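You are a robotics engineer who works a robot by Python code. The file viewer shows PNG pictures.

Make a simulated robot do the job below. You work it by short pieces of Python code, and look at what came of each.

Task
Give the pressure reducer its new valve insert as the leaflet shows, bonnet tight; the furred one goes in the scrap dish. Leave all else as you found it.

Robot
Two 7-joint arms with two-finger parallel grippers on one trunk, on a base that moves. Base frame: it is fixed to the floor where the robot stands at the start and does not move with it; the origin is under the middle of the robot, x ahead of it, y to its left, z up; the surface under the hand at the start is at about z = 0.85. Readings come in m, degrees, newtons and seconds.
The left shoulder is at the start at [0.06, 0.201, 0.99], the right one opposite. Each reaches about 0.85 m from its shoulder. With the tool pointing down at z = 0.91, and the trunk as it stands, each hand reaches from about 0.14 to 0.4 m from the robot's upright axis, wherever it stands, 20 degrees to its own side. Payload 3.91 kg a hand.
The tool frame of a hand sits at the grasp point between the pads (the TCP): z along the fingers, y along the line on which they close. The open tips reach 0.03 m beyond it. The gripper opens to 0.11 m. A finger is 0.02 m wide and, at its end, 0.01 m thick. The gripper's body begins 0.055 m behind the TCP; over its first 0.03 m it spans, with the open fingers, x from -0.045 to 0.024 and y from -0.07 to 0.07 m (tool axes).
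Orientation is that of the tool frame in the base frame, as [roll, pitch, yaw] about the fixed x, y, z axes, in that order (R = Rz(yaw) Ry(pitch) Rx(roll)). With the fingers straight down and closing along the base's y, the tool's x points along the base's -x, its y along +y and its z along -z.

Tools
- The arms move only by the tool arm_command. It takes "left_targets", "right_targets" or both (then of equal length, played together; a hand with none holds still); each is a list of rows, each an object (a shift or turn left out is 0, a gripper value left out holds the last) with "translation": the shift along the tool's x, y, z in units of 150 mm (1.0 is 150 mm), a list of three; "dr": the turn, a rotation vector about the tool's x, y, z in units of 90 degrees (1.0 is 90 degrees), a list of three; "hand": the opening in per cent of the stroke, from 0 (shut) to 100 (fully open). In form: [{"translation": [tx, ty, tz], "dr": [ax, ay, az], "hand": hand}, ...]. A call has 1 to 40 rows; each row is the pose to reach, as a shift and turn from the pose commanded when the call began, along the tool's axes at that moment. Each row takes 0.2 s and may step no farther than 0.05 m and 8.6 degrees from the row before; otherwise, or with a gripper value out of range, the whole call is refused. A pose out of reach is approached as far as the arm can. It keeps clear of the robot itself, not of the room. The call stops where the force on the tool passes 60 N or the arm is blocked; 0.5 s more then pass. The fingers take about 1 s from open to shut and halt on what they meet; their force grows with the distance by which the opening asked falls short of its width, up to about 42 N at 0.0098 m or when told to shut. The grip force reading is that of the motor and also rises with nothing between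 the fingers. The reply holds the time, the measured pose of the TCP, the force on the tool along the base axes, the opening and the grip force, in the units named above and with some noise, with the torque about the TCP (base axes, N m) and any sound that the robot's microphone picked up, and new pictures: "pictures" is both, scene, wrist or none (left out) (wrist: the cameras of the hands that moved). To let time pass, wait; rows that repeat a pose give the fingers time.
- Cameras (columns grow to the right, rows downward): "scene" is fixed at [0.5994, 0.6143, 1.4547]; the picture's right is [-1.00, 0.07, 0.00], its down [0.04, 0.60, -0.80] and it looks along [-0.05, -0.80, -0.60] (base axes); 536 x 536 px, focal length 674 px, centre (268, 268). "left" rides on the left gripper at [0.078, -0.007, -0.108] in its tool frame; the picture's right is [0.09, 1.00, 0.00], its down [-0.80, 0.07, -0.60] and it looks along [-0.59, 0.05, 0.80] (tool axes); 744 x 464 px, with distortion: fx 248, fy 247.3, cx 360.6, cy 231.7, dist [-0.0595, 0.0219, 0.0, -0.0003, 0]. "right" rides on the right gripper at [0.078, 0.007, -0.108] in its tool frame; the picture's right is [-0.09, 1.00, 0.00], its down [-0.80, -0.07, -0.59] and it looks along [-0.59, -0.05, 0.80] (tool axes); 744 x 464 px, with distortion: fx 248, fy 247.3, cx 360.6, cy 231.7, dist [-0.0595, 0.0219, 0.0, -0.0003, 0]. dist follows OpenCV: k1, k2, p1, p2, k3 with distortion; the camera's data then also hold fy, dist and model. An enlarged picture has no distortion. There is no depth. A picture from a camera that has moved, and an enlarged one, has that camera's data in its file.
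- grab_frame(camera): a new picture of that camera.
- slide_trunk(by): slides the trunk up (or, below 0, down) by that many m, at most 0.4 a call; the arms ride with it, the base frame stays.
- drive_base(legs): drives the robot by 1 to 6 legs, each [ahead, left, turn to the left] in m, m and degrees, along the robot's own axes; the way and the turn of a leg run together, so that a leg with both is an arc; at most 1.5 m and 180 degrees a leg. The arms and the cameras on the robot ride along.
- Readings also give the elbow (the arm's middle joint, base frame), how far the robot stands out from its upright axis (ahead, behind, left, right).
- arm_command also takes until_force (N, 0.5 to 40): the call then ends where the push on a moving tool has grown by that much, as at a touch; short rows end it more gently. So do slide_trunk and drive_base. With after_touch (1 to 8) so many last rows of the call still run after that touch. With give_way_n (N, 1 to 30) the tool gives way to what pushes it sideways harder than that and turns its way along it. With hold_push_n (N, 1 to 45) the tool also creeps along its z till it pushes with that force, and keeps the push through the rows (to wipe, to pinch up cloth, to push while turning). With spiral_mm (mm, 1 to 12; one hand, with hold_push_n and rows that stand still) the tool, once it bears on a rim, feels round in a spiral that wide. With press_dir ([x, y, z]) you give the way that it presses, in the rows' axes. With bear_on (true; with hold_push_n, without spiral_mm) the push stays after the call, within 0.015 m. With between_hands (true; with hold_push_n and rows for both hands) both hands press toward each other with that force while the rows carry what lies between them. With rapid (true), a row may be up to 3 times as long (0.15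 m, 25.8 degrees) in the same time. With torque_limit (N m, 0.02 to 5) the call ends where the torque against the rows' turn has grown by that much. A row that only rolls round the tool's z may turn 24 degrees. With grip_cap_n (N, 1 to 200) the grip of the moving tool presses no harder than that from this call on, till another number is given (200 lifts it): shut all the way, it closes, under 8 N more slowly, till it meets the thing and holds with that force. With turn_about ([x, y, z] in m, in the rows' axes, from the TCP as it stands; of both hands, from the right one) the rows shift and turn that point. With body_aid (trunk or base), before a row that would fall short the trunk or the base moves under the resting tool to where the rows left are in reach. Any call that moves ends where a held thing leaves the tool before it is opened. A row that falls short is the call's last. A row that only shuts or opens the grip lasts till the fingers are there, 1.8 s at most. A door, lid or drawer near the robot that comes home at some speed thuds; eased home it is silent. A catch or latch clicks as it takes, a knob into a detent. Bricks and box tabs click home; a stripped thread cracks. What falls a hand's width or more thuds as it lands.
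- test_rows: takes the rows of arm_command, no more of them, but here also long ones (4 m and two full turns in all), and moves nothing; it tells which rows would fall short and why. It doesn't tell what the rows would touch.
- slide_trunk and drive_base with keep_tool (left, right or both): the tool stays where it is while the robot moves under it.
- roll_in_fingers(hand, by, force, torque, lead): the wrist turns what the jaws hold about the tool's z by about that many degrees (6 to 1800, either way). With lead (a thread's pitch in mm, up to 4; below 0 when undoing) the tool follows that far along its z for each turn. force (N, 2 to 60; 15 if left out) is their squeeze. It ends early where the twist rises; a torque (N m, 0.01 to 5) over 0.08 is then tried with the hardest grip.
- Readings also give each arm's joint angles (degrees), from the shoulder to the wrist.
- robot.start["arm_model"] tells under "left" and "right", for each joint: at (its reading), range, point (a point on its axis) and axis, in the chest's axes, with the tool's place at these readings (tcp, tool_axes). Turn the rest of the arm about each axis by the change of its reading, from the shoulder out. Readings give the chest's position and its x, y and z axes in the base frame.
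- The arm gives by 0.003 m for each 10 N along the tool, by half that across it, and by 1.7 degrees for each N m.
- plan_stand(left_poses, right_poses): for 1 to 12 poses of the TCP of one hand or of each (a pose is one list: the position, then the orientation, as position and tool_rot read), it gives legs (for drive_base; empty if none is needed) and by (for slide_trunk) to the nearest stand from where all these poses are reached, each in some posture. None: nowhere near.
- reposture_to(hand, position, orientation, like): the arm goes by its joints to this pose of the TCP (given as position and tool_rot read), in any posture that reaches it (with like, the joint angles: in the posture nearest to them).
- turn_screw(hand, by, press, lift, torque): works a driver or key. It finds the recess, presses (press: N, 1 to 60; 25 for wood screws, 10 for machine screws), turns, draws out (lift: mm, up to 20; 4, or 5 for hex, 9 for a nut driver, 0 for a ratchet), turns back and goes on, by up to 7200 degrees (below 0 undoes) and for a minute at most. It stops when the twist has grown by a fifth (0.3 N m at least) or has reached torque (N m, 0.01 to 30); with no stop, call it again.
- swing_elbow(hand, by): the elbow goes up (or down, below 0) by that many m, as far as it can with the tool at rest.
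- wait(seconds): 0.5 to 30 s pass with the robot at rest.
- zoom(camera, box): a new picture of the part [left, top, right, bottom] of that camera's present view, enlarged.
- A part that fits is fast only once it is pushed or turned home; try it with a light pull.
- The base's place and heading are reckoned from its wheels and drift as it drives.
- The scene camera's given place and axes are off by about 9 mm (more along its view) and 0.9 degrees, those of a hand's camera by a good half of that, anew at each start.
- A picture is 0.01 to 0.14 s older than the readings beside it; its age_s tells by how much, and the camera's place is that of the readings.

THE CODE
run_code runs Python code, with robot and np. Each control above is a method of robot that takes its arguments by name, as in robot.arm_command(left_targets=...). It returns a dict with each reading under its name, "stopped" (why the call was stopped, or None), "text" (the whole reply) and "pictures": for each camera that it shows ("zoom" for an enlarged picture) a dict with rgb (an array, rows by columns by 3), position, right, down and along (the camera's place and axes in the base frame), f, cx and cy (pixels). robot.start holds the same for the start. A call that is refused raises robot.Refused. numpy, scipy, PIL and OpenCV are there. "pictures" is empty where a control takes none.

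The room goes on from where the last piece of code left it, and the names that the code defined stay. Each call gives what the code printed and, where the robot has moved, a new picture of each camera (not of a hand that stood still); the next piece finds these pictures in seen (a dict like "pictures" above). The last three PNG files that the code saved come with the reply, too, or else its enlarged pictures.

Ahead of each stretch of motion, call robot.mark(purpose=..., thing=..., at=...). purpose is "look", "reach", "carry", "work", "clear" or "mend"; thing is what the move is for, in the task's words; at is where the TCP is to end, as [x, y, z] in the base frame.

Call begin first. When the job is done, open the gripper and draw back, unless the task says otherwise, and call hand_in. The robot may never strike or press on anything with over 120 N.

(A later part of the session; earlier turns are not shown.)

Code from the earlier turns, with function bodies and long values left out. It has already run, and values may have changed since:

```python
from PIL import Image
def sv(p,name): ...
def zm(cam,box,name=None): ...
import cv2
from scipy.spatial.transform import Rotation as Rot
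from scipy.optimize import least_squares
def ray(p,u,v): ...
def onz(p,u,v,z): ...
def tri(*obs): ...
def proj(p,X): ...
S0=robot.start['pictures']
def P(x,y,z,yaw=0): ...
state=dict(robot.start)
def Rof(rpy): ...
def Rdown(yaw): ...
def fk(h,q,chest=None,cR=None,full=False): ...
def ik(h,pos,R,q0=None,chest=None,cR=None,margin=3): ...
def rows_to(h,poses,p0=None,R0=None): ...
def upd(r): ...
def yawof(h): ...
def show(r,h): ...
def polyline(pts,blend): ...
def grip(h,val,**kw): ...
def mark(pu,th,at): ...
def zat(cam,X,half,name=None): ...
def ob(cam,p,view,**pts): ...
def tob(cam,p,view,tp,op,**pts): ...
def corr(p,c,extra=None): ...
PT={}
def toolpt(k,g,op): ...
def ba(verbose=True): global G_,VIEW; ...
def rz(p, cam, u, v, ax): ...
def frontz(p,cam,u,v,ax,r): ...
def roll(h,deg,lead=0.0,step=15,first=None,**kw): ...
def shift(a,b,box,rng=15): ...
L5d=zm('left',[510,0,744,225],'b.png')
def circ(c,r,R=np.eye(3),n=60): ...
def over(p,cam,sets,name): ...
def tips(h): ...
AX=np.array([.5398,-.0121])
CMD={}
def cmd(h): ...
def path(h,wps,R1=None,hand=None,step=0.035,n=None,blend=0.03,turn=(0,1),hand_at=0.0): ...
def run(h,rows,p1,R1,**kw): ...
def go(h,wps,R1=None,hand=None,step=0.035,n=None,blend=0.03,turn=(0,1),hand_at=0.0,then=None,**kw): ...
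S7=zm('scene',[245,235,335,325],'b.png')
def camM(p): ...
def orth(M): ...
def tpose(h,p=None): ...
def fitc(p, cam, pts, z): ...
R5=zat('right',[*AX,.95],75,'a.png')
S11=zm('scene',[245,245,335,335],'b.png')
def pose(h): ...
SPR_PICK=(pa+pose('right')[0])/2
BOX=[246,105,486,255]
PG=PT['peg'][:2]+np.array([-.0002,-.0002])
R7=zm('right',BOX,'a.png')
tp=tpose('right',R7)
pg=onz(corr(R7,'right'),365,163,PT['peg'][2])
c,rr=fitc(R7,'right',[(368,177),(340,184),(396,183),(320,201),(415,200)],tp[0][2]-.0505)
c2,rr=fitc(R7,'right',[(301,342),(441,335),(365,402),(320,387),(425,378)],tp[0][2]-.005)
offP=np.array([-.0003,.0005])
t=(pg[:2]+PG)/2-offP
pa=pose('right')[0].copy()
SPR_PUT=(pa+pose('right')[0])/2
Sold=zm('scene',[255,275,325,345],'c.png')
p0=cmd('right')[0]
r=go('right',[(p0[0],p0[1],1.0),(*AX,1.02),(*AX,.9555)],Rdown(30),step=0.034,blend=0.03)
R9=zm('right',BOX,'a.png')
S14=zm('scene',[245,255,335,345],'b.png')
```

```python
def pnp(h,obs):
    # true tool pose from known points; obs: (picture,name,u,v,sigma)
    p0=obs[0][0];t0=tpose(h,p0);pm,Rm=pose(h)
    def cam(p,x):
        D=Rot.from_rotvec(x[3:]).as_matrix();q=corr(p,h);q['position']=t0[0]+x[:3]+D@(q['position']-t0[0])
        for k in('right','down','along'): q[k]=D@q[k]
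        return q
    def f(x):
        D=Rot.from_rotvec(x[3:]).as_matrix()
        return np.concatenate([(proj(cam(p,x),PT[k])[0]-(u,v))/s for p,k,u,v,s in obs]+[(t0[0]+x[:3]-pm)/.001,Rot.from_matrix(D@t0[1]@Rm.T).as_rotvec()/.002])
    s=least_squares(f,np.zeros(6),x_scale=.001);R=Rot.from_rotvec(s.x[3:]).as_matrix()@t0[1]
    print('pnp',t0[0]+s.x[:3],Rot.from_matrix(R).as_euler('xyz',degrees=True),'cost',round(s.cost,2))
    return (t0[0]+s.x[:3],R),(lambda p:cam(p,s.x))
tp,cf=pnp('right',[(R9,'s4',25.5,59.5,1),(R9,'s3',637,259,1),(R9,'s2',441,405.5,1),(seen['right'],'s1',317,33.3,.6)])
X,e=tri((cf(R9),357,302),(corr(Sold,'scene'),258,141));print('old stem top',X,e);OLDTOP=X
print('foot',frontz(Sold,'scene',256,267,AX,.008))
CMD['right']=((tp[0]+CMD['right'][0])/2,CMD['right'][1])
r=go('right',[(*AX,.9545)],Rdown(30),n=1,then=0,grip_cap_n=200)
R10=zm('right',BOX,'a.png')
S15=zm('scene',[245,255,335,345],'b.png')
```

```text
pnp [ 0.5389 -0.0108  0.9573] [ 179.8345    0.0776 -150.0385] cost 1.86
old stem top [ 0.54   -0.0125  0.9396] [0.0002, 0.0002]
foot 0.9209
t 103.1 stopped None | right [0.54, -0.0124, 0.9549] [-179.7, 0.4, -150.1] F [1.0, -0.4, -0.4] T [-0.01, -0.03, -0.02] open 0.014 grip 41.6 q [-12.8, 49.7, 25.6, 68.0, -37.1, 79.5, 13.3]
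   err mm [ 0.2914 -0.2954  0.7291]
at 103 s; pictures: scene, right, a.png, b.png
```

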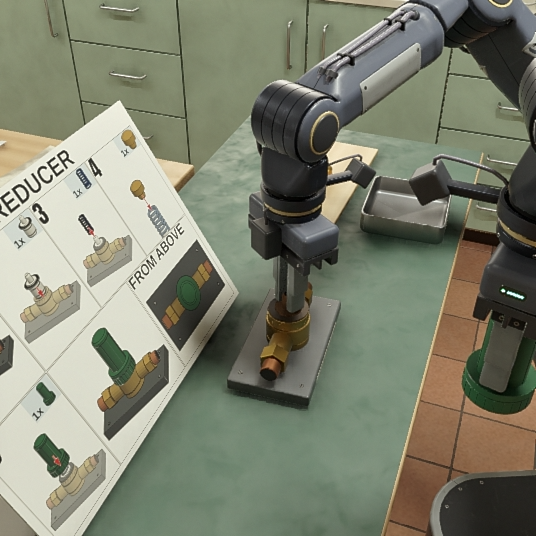

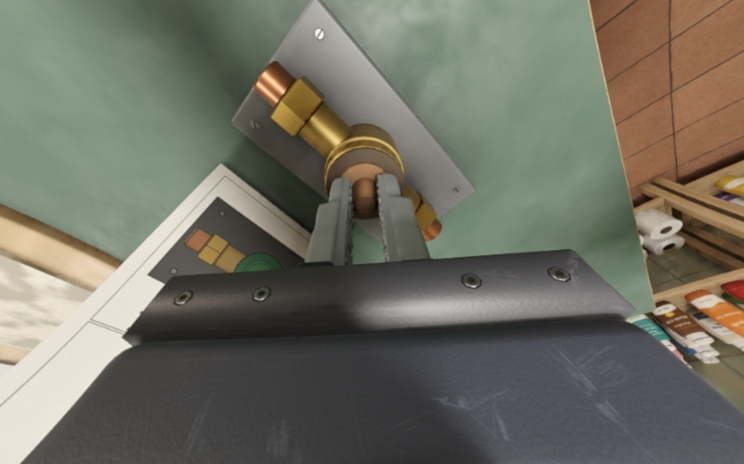

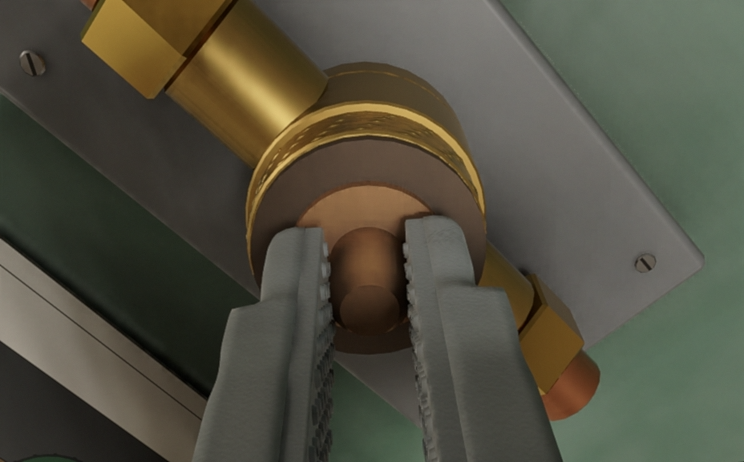

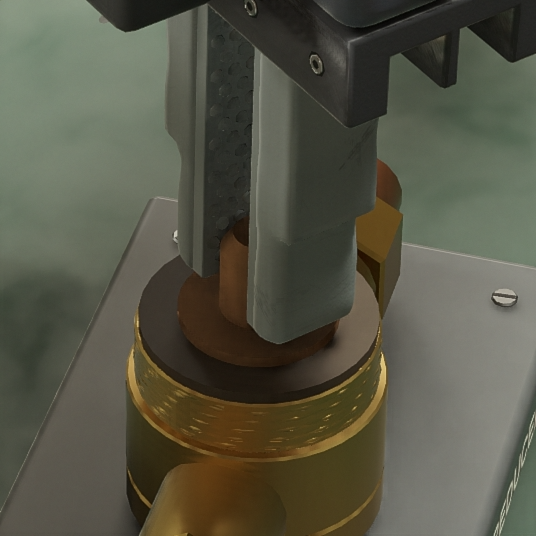

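```python
OLD_PICK,cf=pnp('right',[(R10,'s4',32.5,63,1),(R10,'s3',645,263,1),(seen['right'],'s1',320,34.3,.6)])
mark('work','furred valve insert',[*AX,1.015])
p0=cmd('right')[0]
r=go('right',[(p0[0],p0[1],1.015)],None,step=0.008,until_force=35)
R11=zm('right',BOX,'a.png')
S16=zm('scene',[240,245,340,345],'b.png')
print([onz(corr(S0['right'],'right'),*uv,0.885) for uv in [(436,75),(530,106),(399,174)]])
print([onz(corr(L5d,'left'),*uv,0.885) for uv in [(456,256),(690,219),(384,434),(573,404)]])
print([onz(corr(S0['scene'],'scene'),*uv,0.885) for uv in [(376,175),(452,183),(444,227),(360,216)]])
```

```text
pnp [ 0.5386 -0.0124  0.9559] [-179.8063    0.3371 -150.0142] cost 1.9
t 106.1 stopped None | right [0.5395, -0.0122, 1.0156] [-179.8, 0.4, -150.1] F [0.1, 0.3, -1.3] T [-0.01, 0.04, 0.01] open 0.014 grip 42.1 q [-15.5, 47.4, 26.0, 61.0, -35.2, 88.1, 11.1]
   err mm [-0.6363  0.5205 -0.2637]
[array([ 0.2448, -0.3421,  0.885 ]), array([ 0.2847, -0.2279,  0.885 ]), array([ 0.3582, -0.3831,  0.885 ])]
[array([ 0.4076, -0.2667,  0.885 ]), array([ 0.3635, -0.3806,  0.885 ]), array([ 0.2918, -0.222 ,  0.885 ]), array([ 0.2519, -0.3392,  0.885 ])]
[array([ 0.3625, -0.3817,  0.885 ]), array([ 0.2423, -0.3485,  0.885 ]), array([ 0.2894, -0.221 ,  0.885 ]), array([ 0.4099, -0.2578,  0.885 ])]
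at 106 s; pictures: scene, right, a.png, b.png
```

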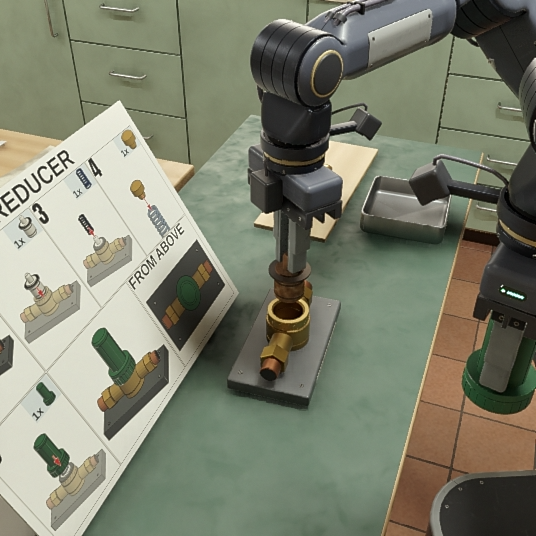

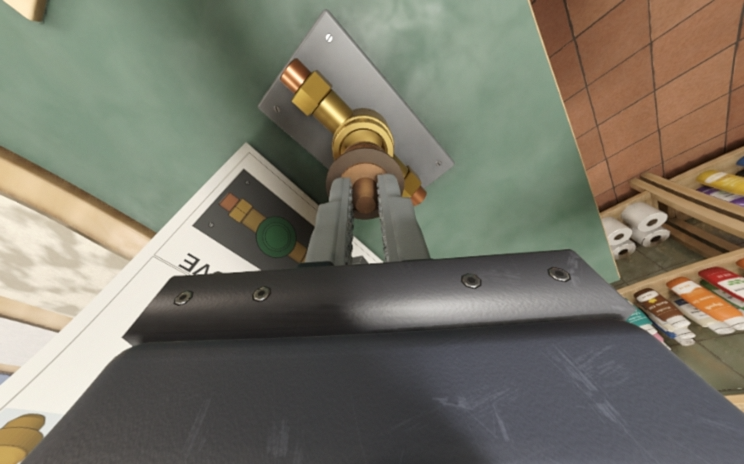

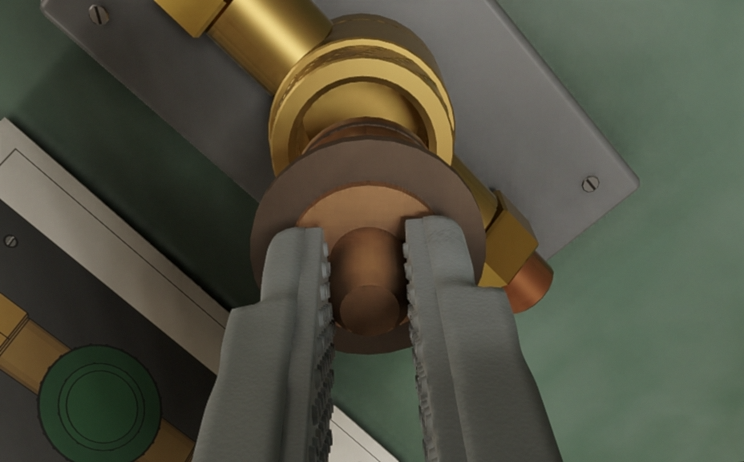

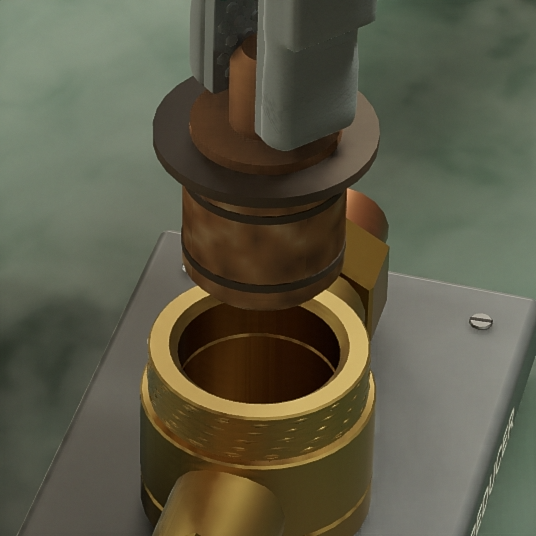

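```python
DS=np.array([.330,-.303])
mark('carry','furred valve insert',[*DS,.928])
r=go('right',[(*DS,1.005),(*DS,.945)],Rdown(30),step=0.036,blend=0.04)
r=go('right',[(*DS,.921)],Rdown(30),step=0.005,until_force=3)
R12=zm('right',[180,40,560,276],'a.png')
S17=zm('scene',[350,140,460,250],'b.png')
Sbore=zm('scene',[255,280,325,350],'c.png')
```

```text
t 109.9 stopped None | right [0.3298, -0.3034, 0.9447] [179.9, 0.0, -150.1] F [-0.6, 0.5, -0.2] T [-0.02, -0.03, -0.02] open 0.014 grip 41.2 q [24.3, 0.0, 15.4, 119.4, -23.0, 59.4, -27.2]
   err mm [ 0.1095 -0.602   0.0871]
t 111.6 stopped stopped in row 6 (right hand): the force on the tool changed by as much as was asked; the commanded pose now lies on the row's line, as far along as the tool got | right [0.3304, -0.3042, 0.9294] [179.9, -0.1, -150.1] F [-0.5, 0.3, -0.2] T [-0.02, -0.02, -0.03] open 0.014 grip 41.9 q [24.6, 1.7, 14.8, 120.8, -24.3, 56.5, -26.3]
at 112 s; pictures: scene, right, a.png, b.png, c.png
```

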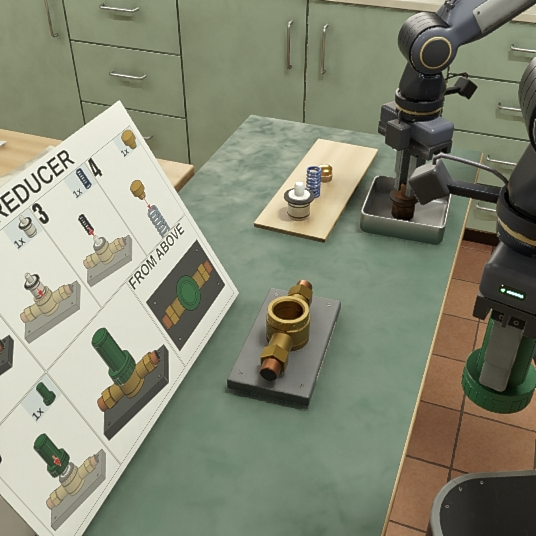

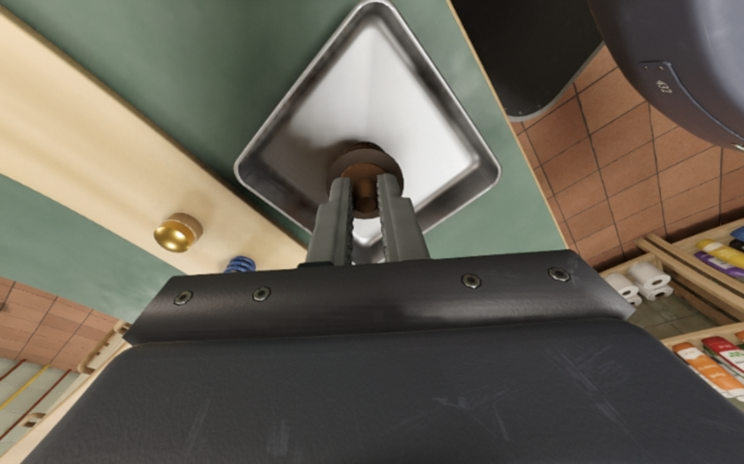

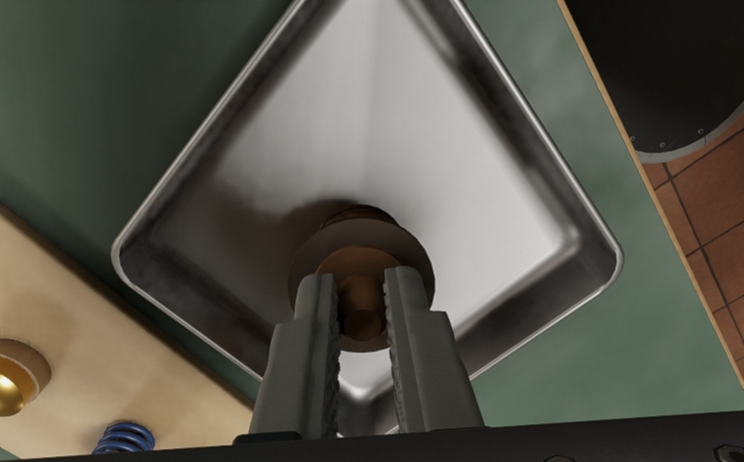

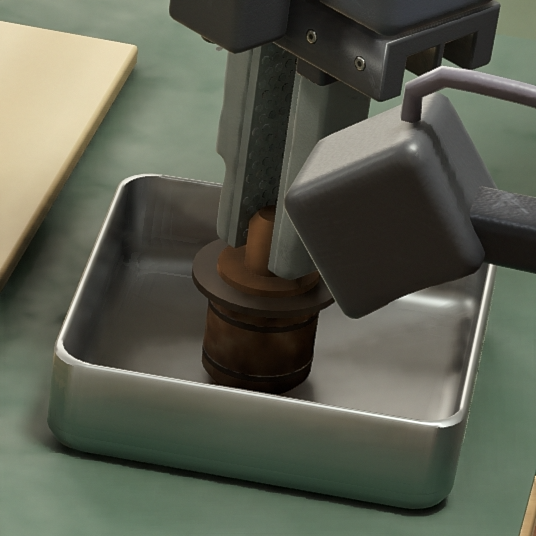

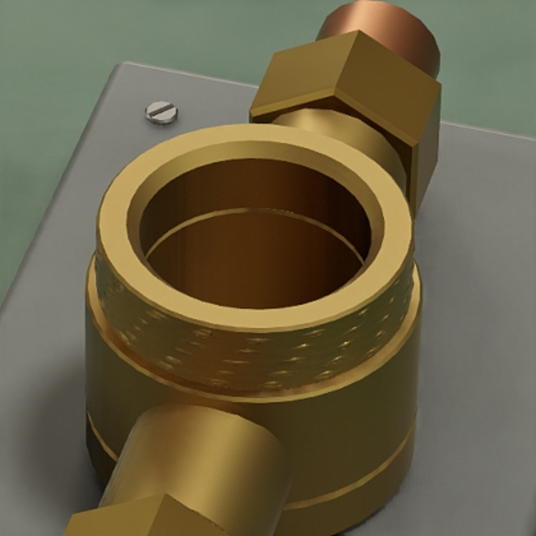

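```python
pa=pose('right')[0].copy()
mark('clear','furred valve insert',[*pa[:2],.98])
r=grip('right',30)
CMD['right']=((pa+pose('right')[0])/2,CMD['right'][1])
IX=PT['itop'][:2].copy()
mark('reach','new valve insert',[*IX,.932])
p0=cmd('right')[0]
r=go('right',[(p0[0],p0[1],.99),(*IX,.99),(*IX,.9345)],Rdown(30),step=0.028,blend=0.03)
R13=zm('right',BOX,'a.png')
S18=zm('scene',[260,150,340,230],'b.png')
print(pose('right')[0])
```

```text
t 112.7 stopped None | right [0.3295, -0.3038, 0.9292] [179.8, 0.0, -150.0] F [-0.4, 0.5, -0.3] T [0.01, 0.01, -0.01] open 0.0334 grip 0.0 q [24.5, 1.8, 14.9, 120.8, -24.3, 56.5, -26.2]
t 115.6 stopped None | right [0.5013, -0.3051, 0.9347] [179.8, -0.1, -150.0] F [-0.1, 0.5, 0.0] T [0.01, 0.03, 0.0] open 0.0334 grip 0.1 q [17.0, 27.9, 15.5, 86.4, -29.4, 68.2, -21.7]
   err mm [ 0.8999 -0.0671 -0.1357]
[ 0.5005 -0.3049  0.9344]
at 116 s; pictures: scene, right, a.png, b.png
```

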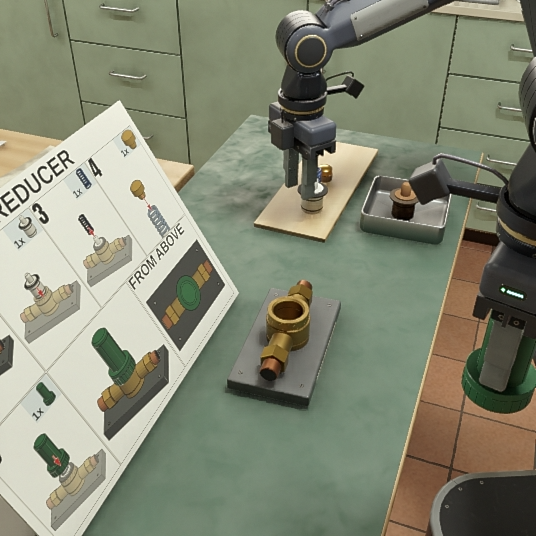

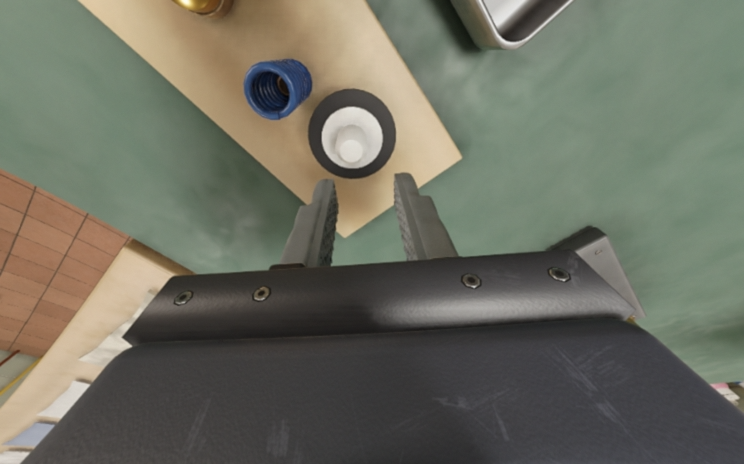

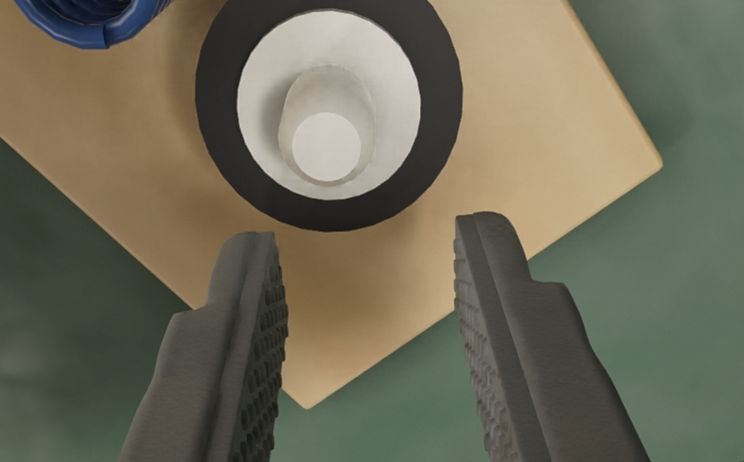

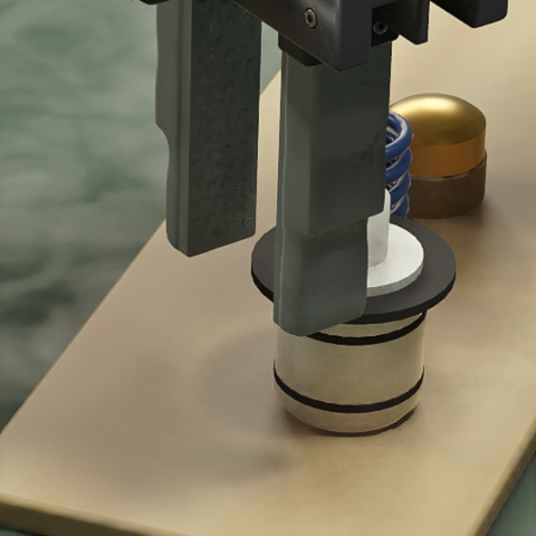

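```python
R13b=zm('right',[160,0,480,200],'a.png')
tp=tpose('right',R13);print('tcp by camera',tp[0])
pc=corr(R13,'right')
print('top',onz(pc,326.5,146.5,.9177))
print('plate',fitc(R13,'right',[(237,104),(421,104),(329,10),(329,200)],.899))
print('diaphragm',fitc(R13,'right',[(195,95),(463,95),(330,232),(232,0),(427,0)],.896))
print('scene',rz(S18,'scene',251,266,onz(pc,326.5,146.5,.9177)[:2]),rz(S18,'scene',456,266,onz(pc,326.5,146.5,.9177)[:2]))
print('board',onz(pc,662,164,.857),PT['c1'],onz(pc,306,409,.857),PT['c2'])
print('spring top',onz(corr(seen['right'],'right'),270,91,.906))
S18b=zm('scene',[245,130,465,350],'b.png')
```

```text
tcp by camera [ 0.4996 -0.3048  0.934 ]
top [ 0.4764 -0.3233  0.9177]
plate (array([ 0.4764, -0.3232]), np.float64(0.01655650682107226))
diaphragm (array([ 0.4766, -0.323 ]), np.float64(0.024386105971549225))
scene (0.0239, 0.8941) (-0.0248, 0.8963)
board [ 0.465  -0.2397  0.857 ] [ 0.4652 -0.2388  0.8562] [ 0.5719 -0.2899  0.857 ] [ 0.5718 -0.2893  0.8562]
spring top [ 0.4696 -0.368   0.906 ]
at 116 s; pictures: a.png, b.png
```

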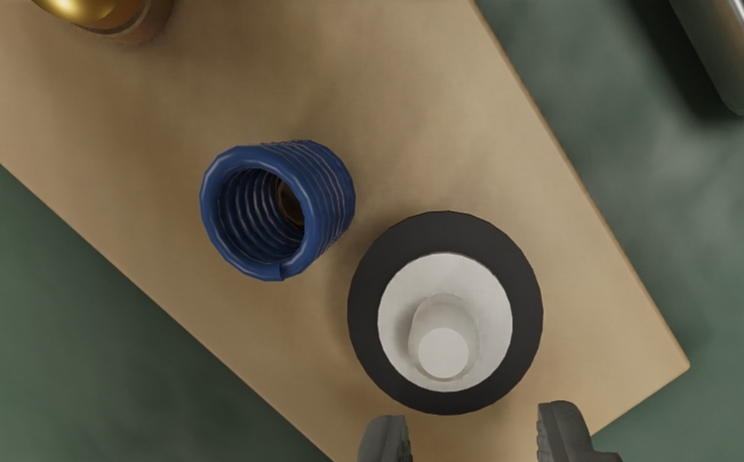

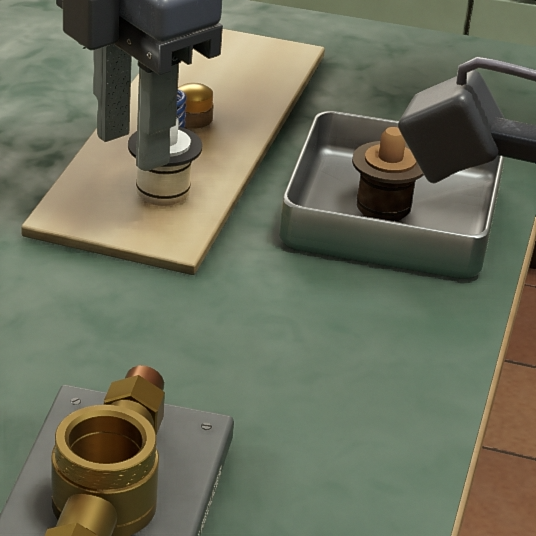

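```python
IX=np.array([.4767,-.3230])
mark('reach','new valve insert',[*IX,.932])
r=go('right',[(*(IX+np.array([.866,.5])*.012),.935),(*IX,.933)],Rdown(30),step=0.014,blend=0.01)
R14=zm('right',BOX,'a.png')
S19=zm('scene',[270,150,350,230],'b.png')
print(pose('right')[0],tpose('right',R14)[0])
```

```text
t 117.3 stopped None | right [0.4754, -0.3219, 0.9343] [179.8, -0.1, -150.0] F [0.3, 0.0, -0.4] T [-0.03, 0.04, 0.02] open 0.0334 grip 0.0 q [19.8, 24.2, 15.1, 91.0, -28.6, 66.2, -24.1]
   err mm [-1.1046  1.4036  0.6834]
[ 0.4756 -0.3216  0.9337] [ 0.4758 -0.3213  0.9331]
at 117 s; pictures: scene, right, a.png, b.png
```

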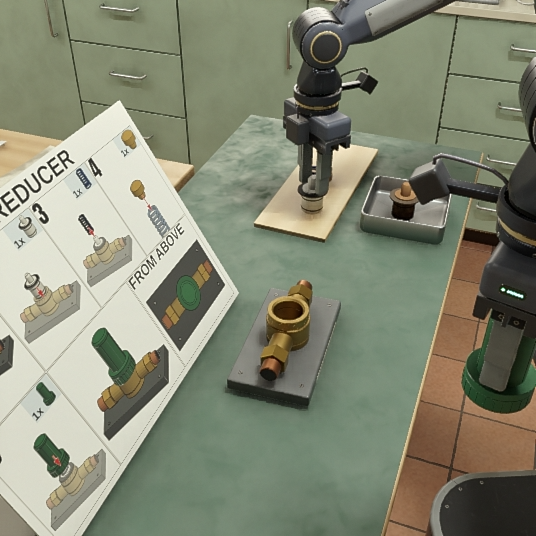

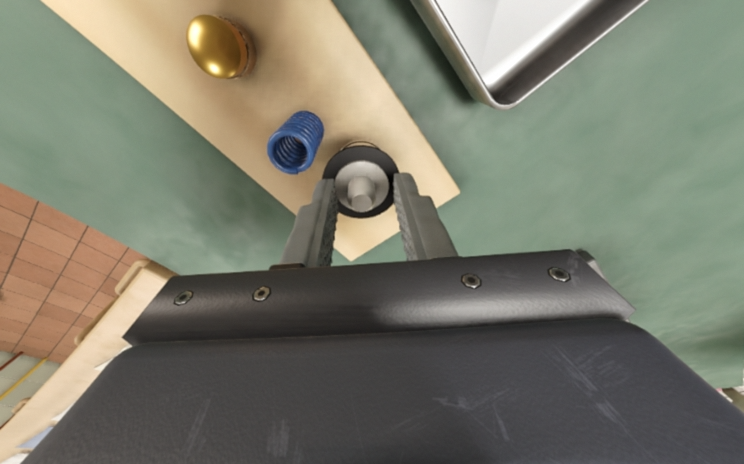

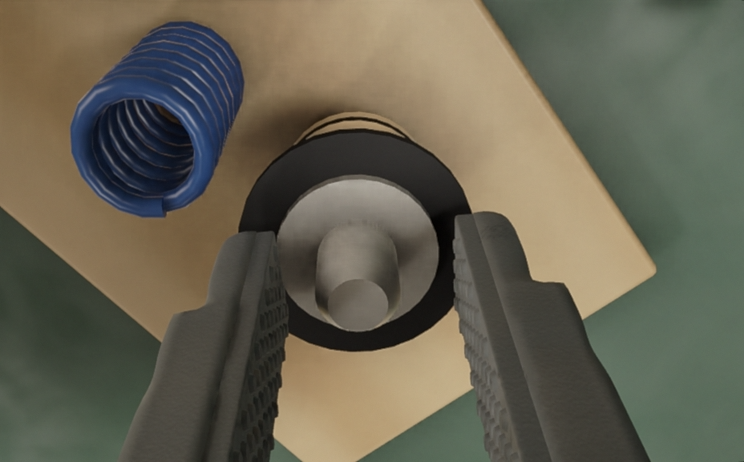

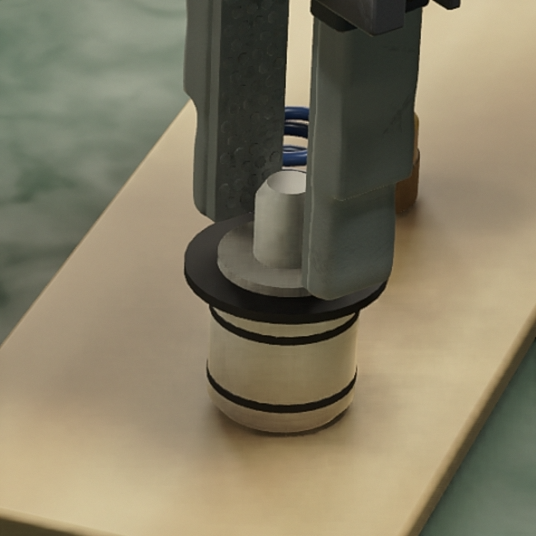

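```python
r=go('right',[(IX[0]+.0002,IX[1]-.0004,.932)],Rdown(30),n=1,then=0)
R15=zm('right',BOX,'c.png')
assert 0.0125<r['right_opening']<0.017
NEW_PICK=pose('right')[0].copy()
mark('carry','new valve insert',[*AX,.955])
p0=cmd('right')[0]
r=go('right',[(p0[0],p0[1],1.025),(*AX,1.035),(*AX,1.005)],Rdown(30),step=0.03,blend=0.025)
R16=zm('right',BOX,'a.png')
S20=zm('scene',[240,245,340,345],'b.png')
```

```text
t 118.4 stopped None | right [0.4761, -0.3229, 0.9345] [179.9, 0.1, -149.9] F [0.4, -0.1, 0.1] T [0.02, 0.02, 0.0] open 0.0144 grip 42.6 q [20.0, 24.3, 15.1, 90.8, -28.6, 66.0, -24.6]
   err mm [-0.1634  0.043   2.3015]
t 123.5 stopped None | right [0.5361, -0.0122, 1.0031] [179.9, 0.1, -149.9] F [-0.9, 0.3, 0.0] T [-0.02, 0.02, 0.01] open 0.0144 grip 42.2 q [-17.3, 46.8, 20.9, 62.8, -31.8, 85.2, 9.5]
   err mm [-2.9756 -0.3226 -2.4077]
at 124 s; pictures: scene, right, c.png, a.png, b.png
```

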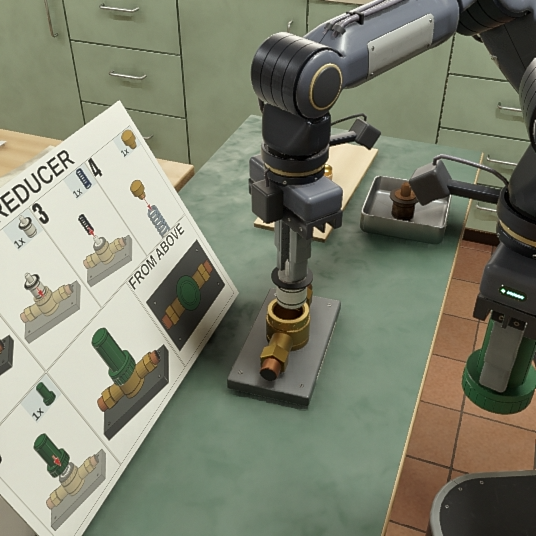

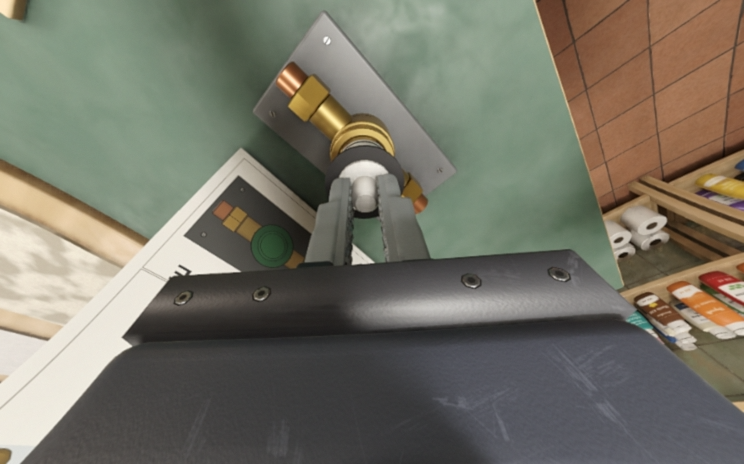

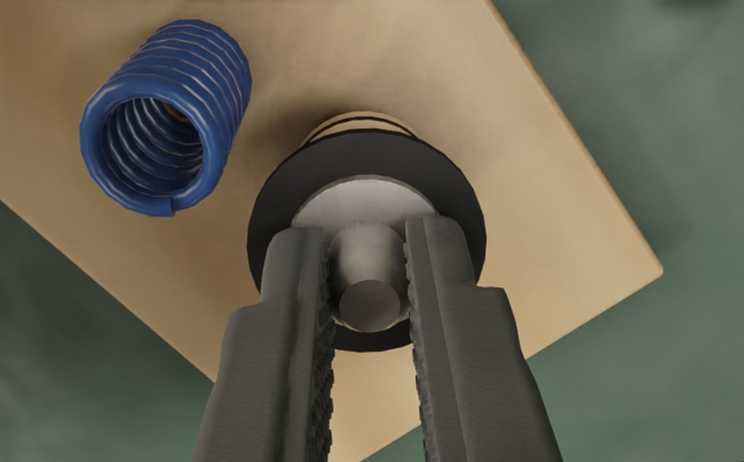

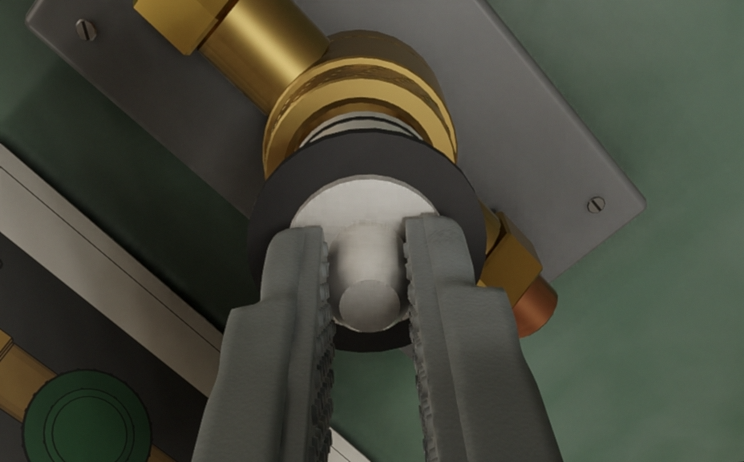

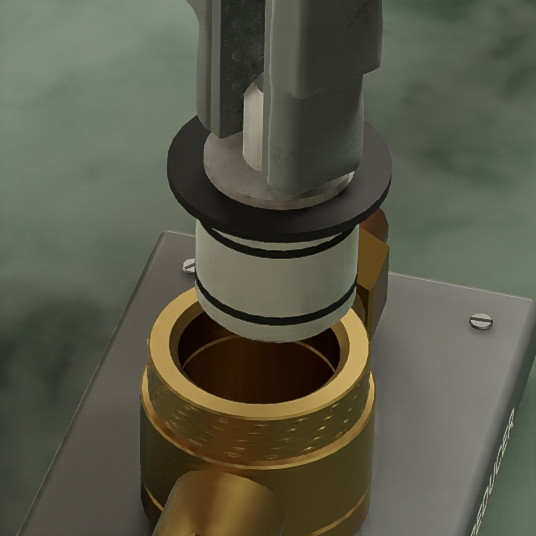

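```python
tp,cf=pnp('right',[(R16,'s4',86,30,1),(R16,'s3',596,204.5,1),(seen['right'],'s1',327,40.5,.6)])
def fitc2(pc,pts,z):
    X=np.array([onz(pc,u,v,z)[:2] for u,v in pts]);A=np.c_[2*X,np.ones(len(X))]
    s=np.linalg.lstsq(A,(X**2).sum(1),rcond=None)[0];return s[:2],round(np.sqrt(s[2]+s[:2]@s[:2]),4)
zt=tp[0][2]-(.9332-.9177)
print('top',onz(cf(R16),369.5,305.5,zt))
print('diaphragm',fitc2(cf(R16),[(247,243),(487,235),(362,131),(371,352)],zt-.0215))
print('scene diaphragm',rz(S20,'scene',167,160,AX),rz(S20,'scene',392,160,AX))
print('scene body top',rz(S20,'scene',195.5,225,AX),rz(S20,'scene',358.5,225,AX))
print('scene body low',rz(S20,'scene',195,275,AX),rz(S20,'scene',357.5,280,AX))
print('scene bore',rz(S20,'scene',148,345,AX),rz(S20,'scene',371,345,AX))
print('dia front z',frontz(S20,'scene',278,231,AX,.0245), zt-.0215)
```

```text
pnp [ 0.5371 -0.0125  1.0024] [ 179.9366    0.0522 -149.8304] cost 0.1
top [ 0.537  -0.0124  0.9869]
diaphragm (array([ 0.5369, -0.0125]), np.float64(0.0246))
scene diaphragm (0.0209, 0.9675) (-0.0276, 0.9694)
scene body top (0.0146, 0.9493) (-0.021, 0.9508)
scene body low (0.0146, 0.9351) (-0.0214, 0.9352)
scene bore (0.0251, 0.9148) (-0.025, 0.9165)
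dia front z 0.9676 0.965370800201489
at 124 s; pictures: none, as the robot has not moved
```

```python
CMD['right']=(tp[0].copy(),tp[1]);t=tp[0][:2]+np.array([.0033,.0006])
mark('carry','new valve insert',[*t,.954])
r=go('right',[(*t,.998),(*t,.950)],Rdown(30),step=0.006,blend=0.003,until_force=12)
print(r['text'][-300:]);print(pose('right')[0])
R17=zm('right',BOX,'a.png')
S21=zm('scene',[245,255,335,345])
Image.fromarray(np.hstack([S15['rgb'],S21['rgb']]).astype(np.uint8)).save('b.png')
```

```text
t 126.3 stopped None | right [0.5417, -0.0121, 0.9535] [-179.9, 0.0, -149.8] F [-3.2, 1.0, 5.9] T [0.11, 0.19, 0.03] open 0.0144 grip 42.5 q [-15.1, 49.8, 21.2, 66.8, -34.0, 79.0, 11.0]
   err mm [1.588  0.1333 4.0765]
a turn about the tool's z of: [210.0, -190.0]
trunk travel left (down, up): [-0.436, 0.154]
robot x, y, heading: [0.0017, 0.0002, 0.1]
stands out: [0.594, 0.287, 0.351, 0.29]
chest position: [0.0011, 0.0005, 0.9917]
chest axes: [[1.0, -0.0001, -0.0013], [0.0001, 1.0, -0.0005], [0.0013, 0.0005, 1.0]]
[ 0.542  -0.0117  0.9541]
at 126 s; pictures: scene, right, a.png, b.png
```

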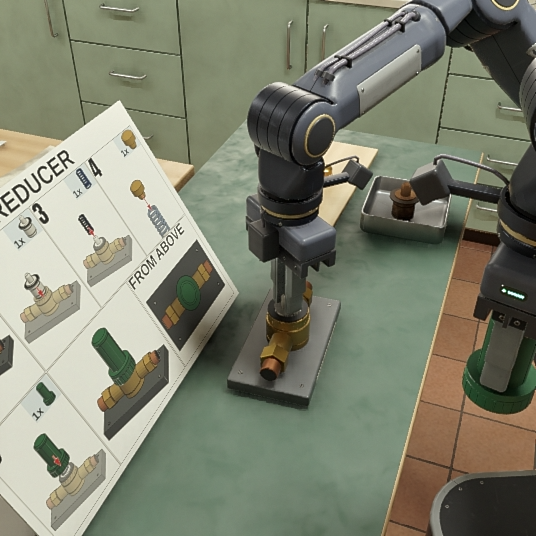

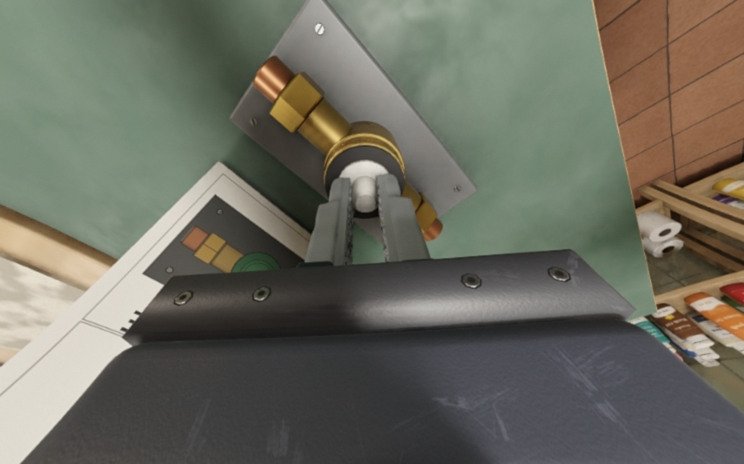

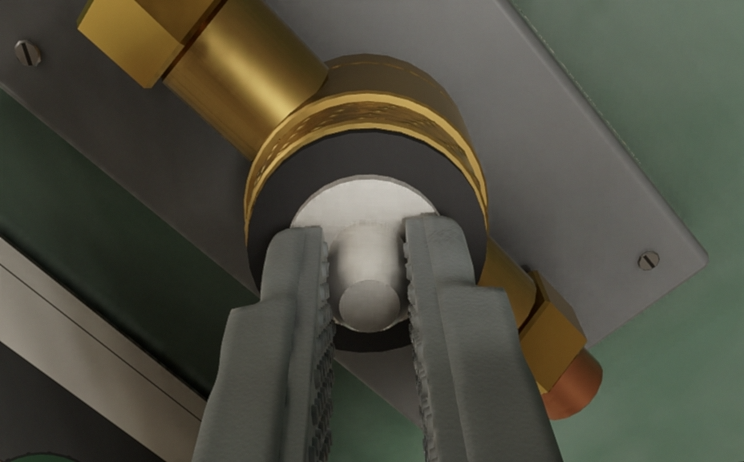

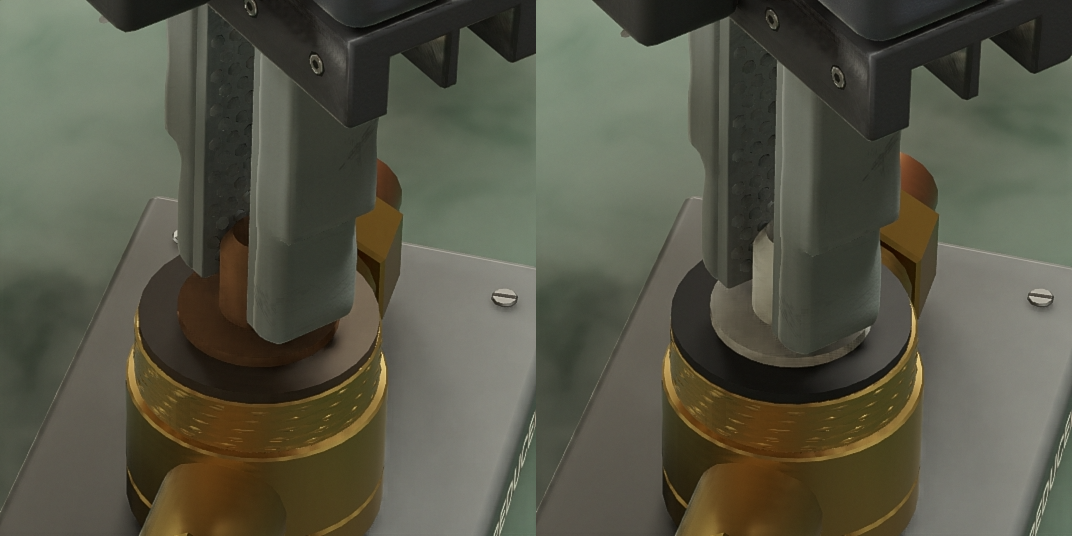

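```python
def rel(h,ds,hand=None,**kw):
    R0=cmd(h)[1];rows=[{'translation':[float(x) for x in R0.T@np.array(d)/.15]} for d in ds]
    if hand is not None: rows[-1]['hand']=hand
    r=upd(robot.arm_command(**{h+'_targets':rows},**kw));show(r,h)
    print([l for l in r['text'].split('\n') if not l.startswith(('left_','right_','t:','trunk','robot x','stands','chest')) or 'mean' in l]);return r
mark('work','new valve insert',[*AX,.954])
r=rel('right',[(-.0008,0,-.0015),(-.001,0,-.003)])
Sa=zm('scene',[255,275,325,345])
r=rel('right',[(-.0015,0,.002),(-.0015,0,.0048)])
Sb2=zm('scene',[255,275,325,345])
Image.fromarray(np.hstack([Sold['rgb'],Sa['rgb'],Sb2['rgb']]).astype(np.uint8)).save('b.png')
```

```text
t 126.9 stopped None | right [0.5417, -0.0122, 0.9533] [-179.9, 0.2, -149.8] F [-1.5, -0.3, 12.0] T [0.11, 0.21, 0.03] open 0.0144 grip 41.9 q [-15.0, 49.7, 21.2, 67.0, -34.0, 78.7, 11.1]
["right joints allow a turn about the tool's z of: [210.0, -200.0]"]
t 127.6 stopped None | right [0.5401, -0.0123, 0.9537] [-179.7, 0.3, -149.9] F [1.7, 0.9, 3.0] T [0.09, 0.04, -0.01] open 0.0144 grip 42.0 q [-15.1, 49.3, 21.1, 67.6, -34.1, 78.4, 11.4]
["right joints allow a turn about the tool's z of: [210.0, -200.0]"]
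at 128 s; pictures: scene, b.png
```

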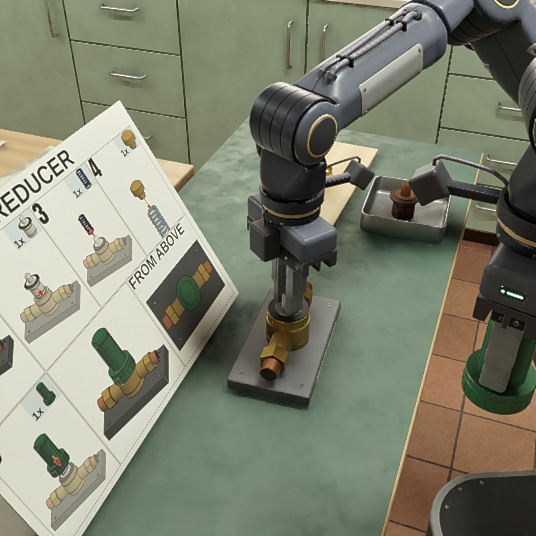

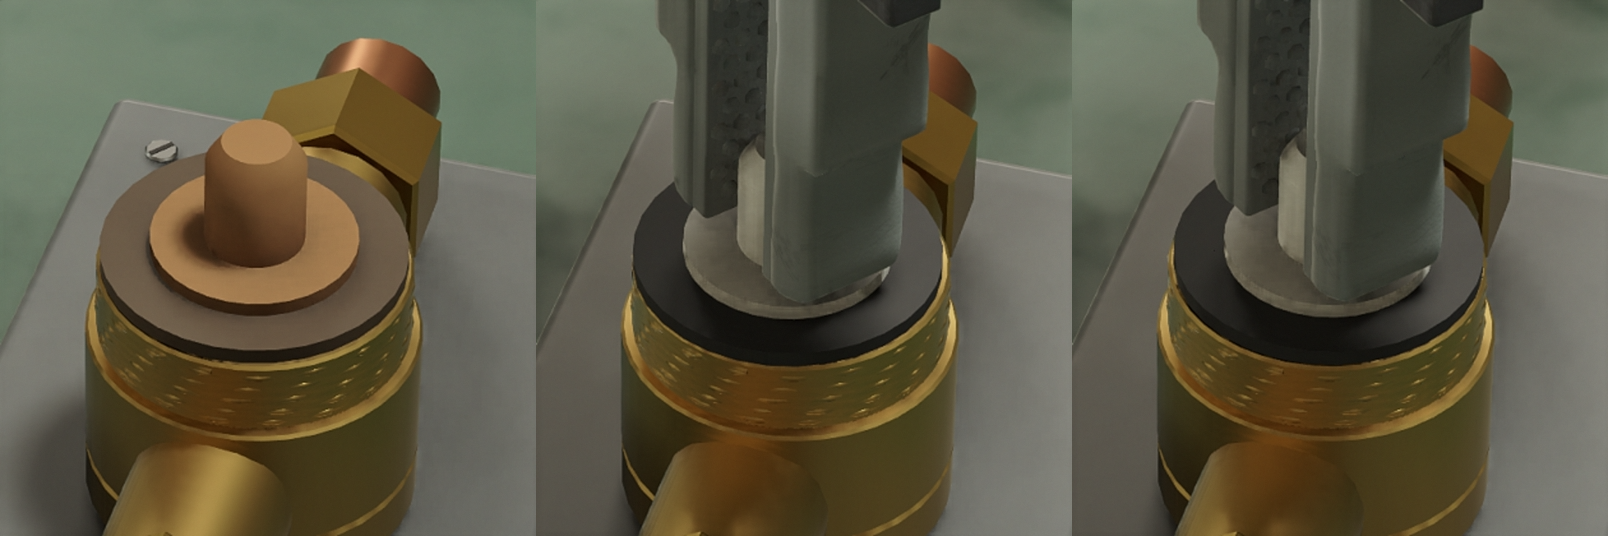

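```python
r=rel('right',[(.0005,0,.002),(.0005,0,.0035)])
Sb3=zm('scene',[255,275,325,345])
Image.fromarray(np.hstack([Sold['rgb'],Sb2['rgb'],Sb3['rgb']]).astype(np.uint8)).save('b.png')
print(pose('right')[0])
```

```text
t 128.2 stopped None | right [0.5402, -0.0112, 0.9563] [-179.4, 0.1, -149.7] F [-0.5, -0.5, -0.3] T [-0.01, -0.02, -0.03] open 0.0144 grip 42.1 q [-15.4, 49.4, 21.0, 67.1, -34.1, 79.1, 11.3]
["right joints allow a turn about the tool's z of: [210.0, -190.0]"]
[ 0.5405 -0.0107  0.9566]
at 128 s; pictures: scene, b.png
```

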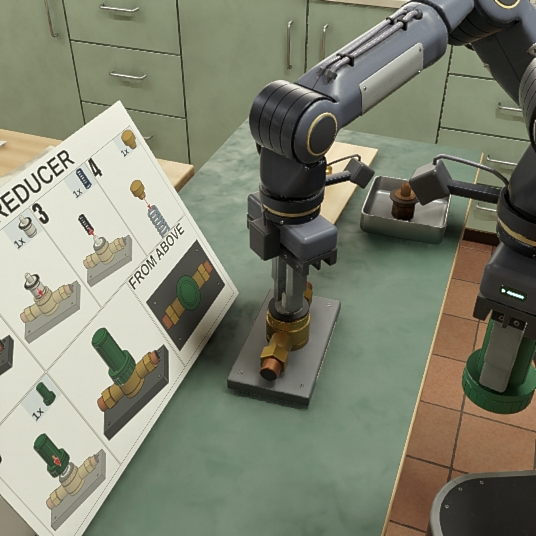

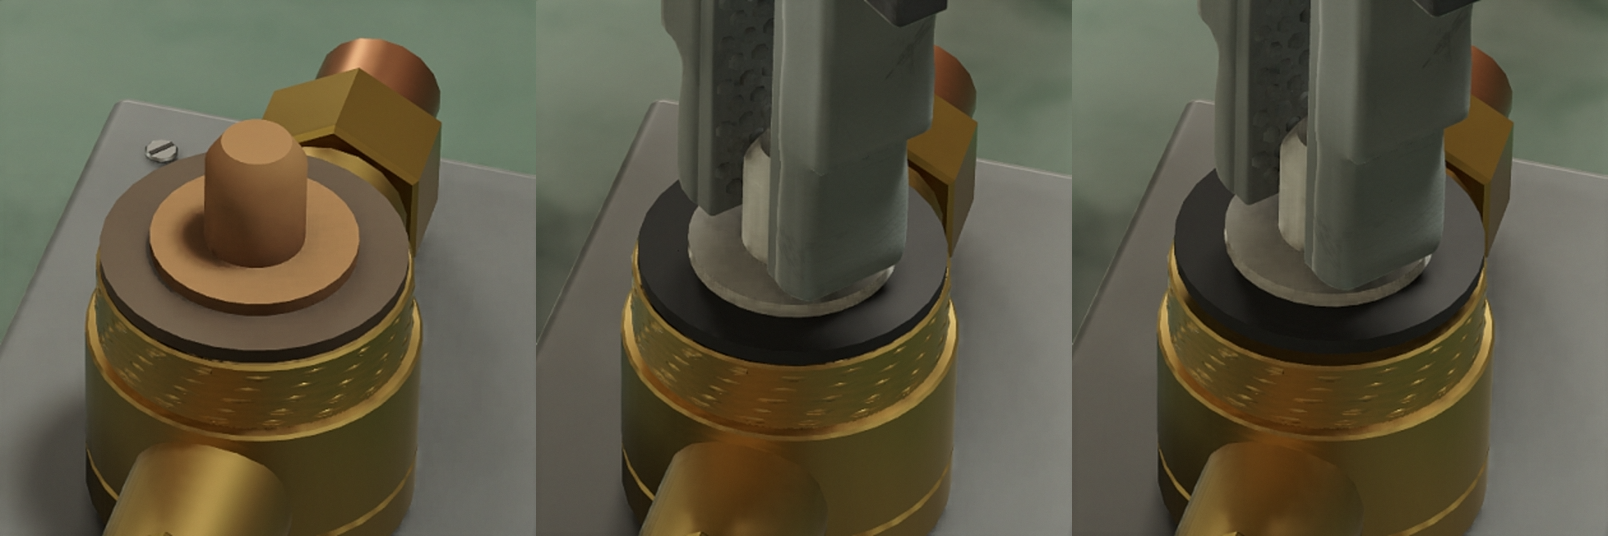

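```python
ims=[]
for p,dy in [(S7,119),(S11,60),(S14,0),(S15,0)]:
    a=np.asarray(p['rgb']).astype(np.float32)[290+dy:340+dy,120:240]
    ims.append(cv2.resize(np.clip(a*2,0,255).astype(np.uint8),None,fx=6,fy=4,interpolation=cv2.INTER_CUBIC))
    row=np.asarray(p['rgb']).astype(float)[305+dy:312+dy,165:195].mean(0);g=np.diff(row[:,0]-row[:,2]);k=g.argmax()
    w=np.clip(g[max(k-2,0):k+3],0,None);print(165+max(k-2,0)+(w*np.arange(len(w))).sum()/w.sum())
Image.fromarray(np.vstack(ims)).save('a.png')
```

```text
175.88826815642457
176.36170212765958
175.15337423312883
176.60335195530726
at 128 s; pictures: a.png
```

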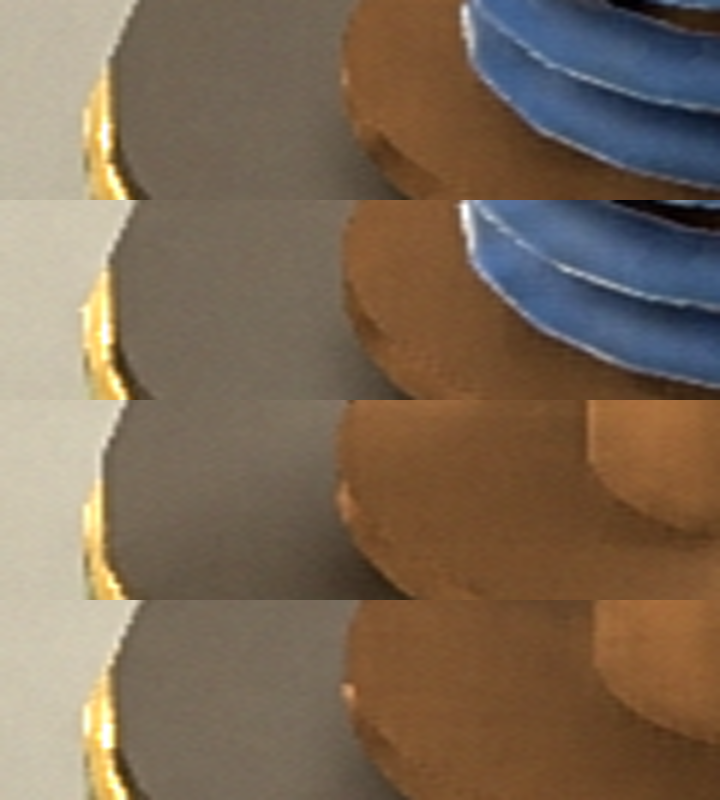

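```python
mark('work','new valve insert',[*AX,.954])
r=rel('right',[(0,-.0003,-.003),(0,-.0005,-.006),(0,-.0005,-.009)],until_force=10)
pa=pose('right')[0].copy()
mark('clear','new valve insert',[*AX,1.0])
r=grip('right',35)
CMD['right']=pose('right');print(pa,CMD['right'][0])
Snew=zm('scene',[255,275,325,345])
Image.fromarray(np.hstack([Sold['rgb'],Snew['rgb']]).astype(np.uint8)).save('a.png')
S22=zm('scene',[280,145,350,215],'b.png')
```

```text
t 129.6 stopped stopped in row 3 (right hand): the force on the tool changed by as much as was asked; the commanded pose now lies on the row's line, as far along as the tool got | right [0.5398, -0.0115, 0.9535] [-179.5, 0.2, -149.7] F [1.0, 0.9, -0.1] T [0.12, -0.07, -0.04] open 0.0144 grip 42.4 q [-15.2, 49.3, 20.9, 67.6, -34.0, 78.4, 11.2]
["right joints allow a turn about the tool's z of: [210.0, -190.0]", "stopped in row 3 (right hand): the force on the tool changed by as much as was asked; the commanded pose now lies on the row's line, as far along as the tool got"]
t 130.4 stopped None | right [0.5405, -0.0117, 0.9532] [-179.5, 0.2, -149.7] F [-0.3, -0.4, -0.6] T [0.0, 0.03, -0.06] open 0.0386 grip 0.0 q [-15.2, 49.3, 20.8, 67.7, -34.0, 78.4, 11.2]
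[ 0.5403 -0.0116  0.9538] [ 0.5408 -0.0125  0.9526]
at 130 s; pictures: scene, right, a.png, b.png
```

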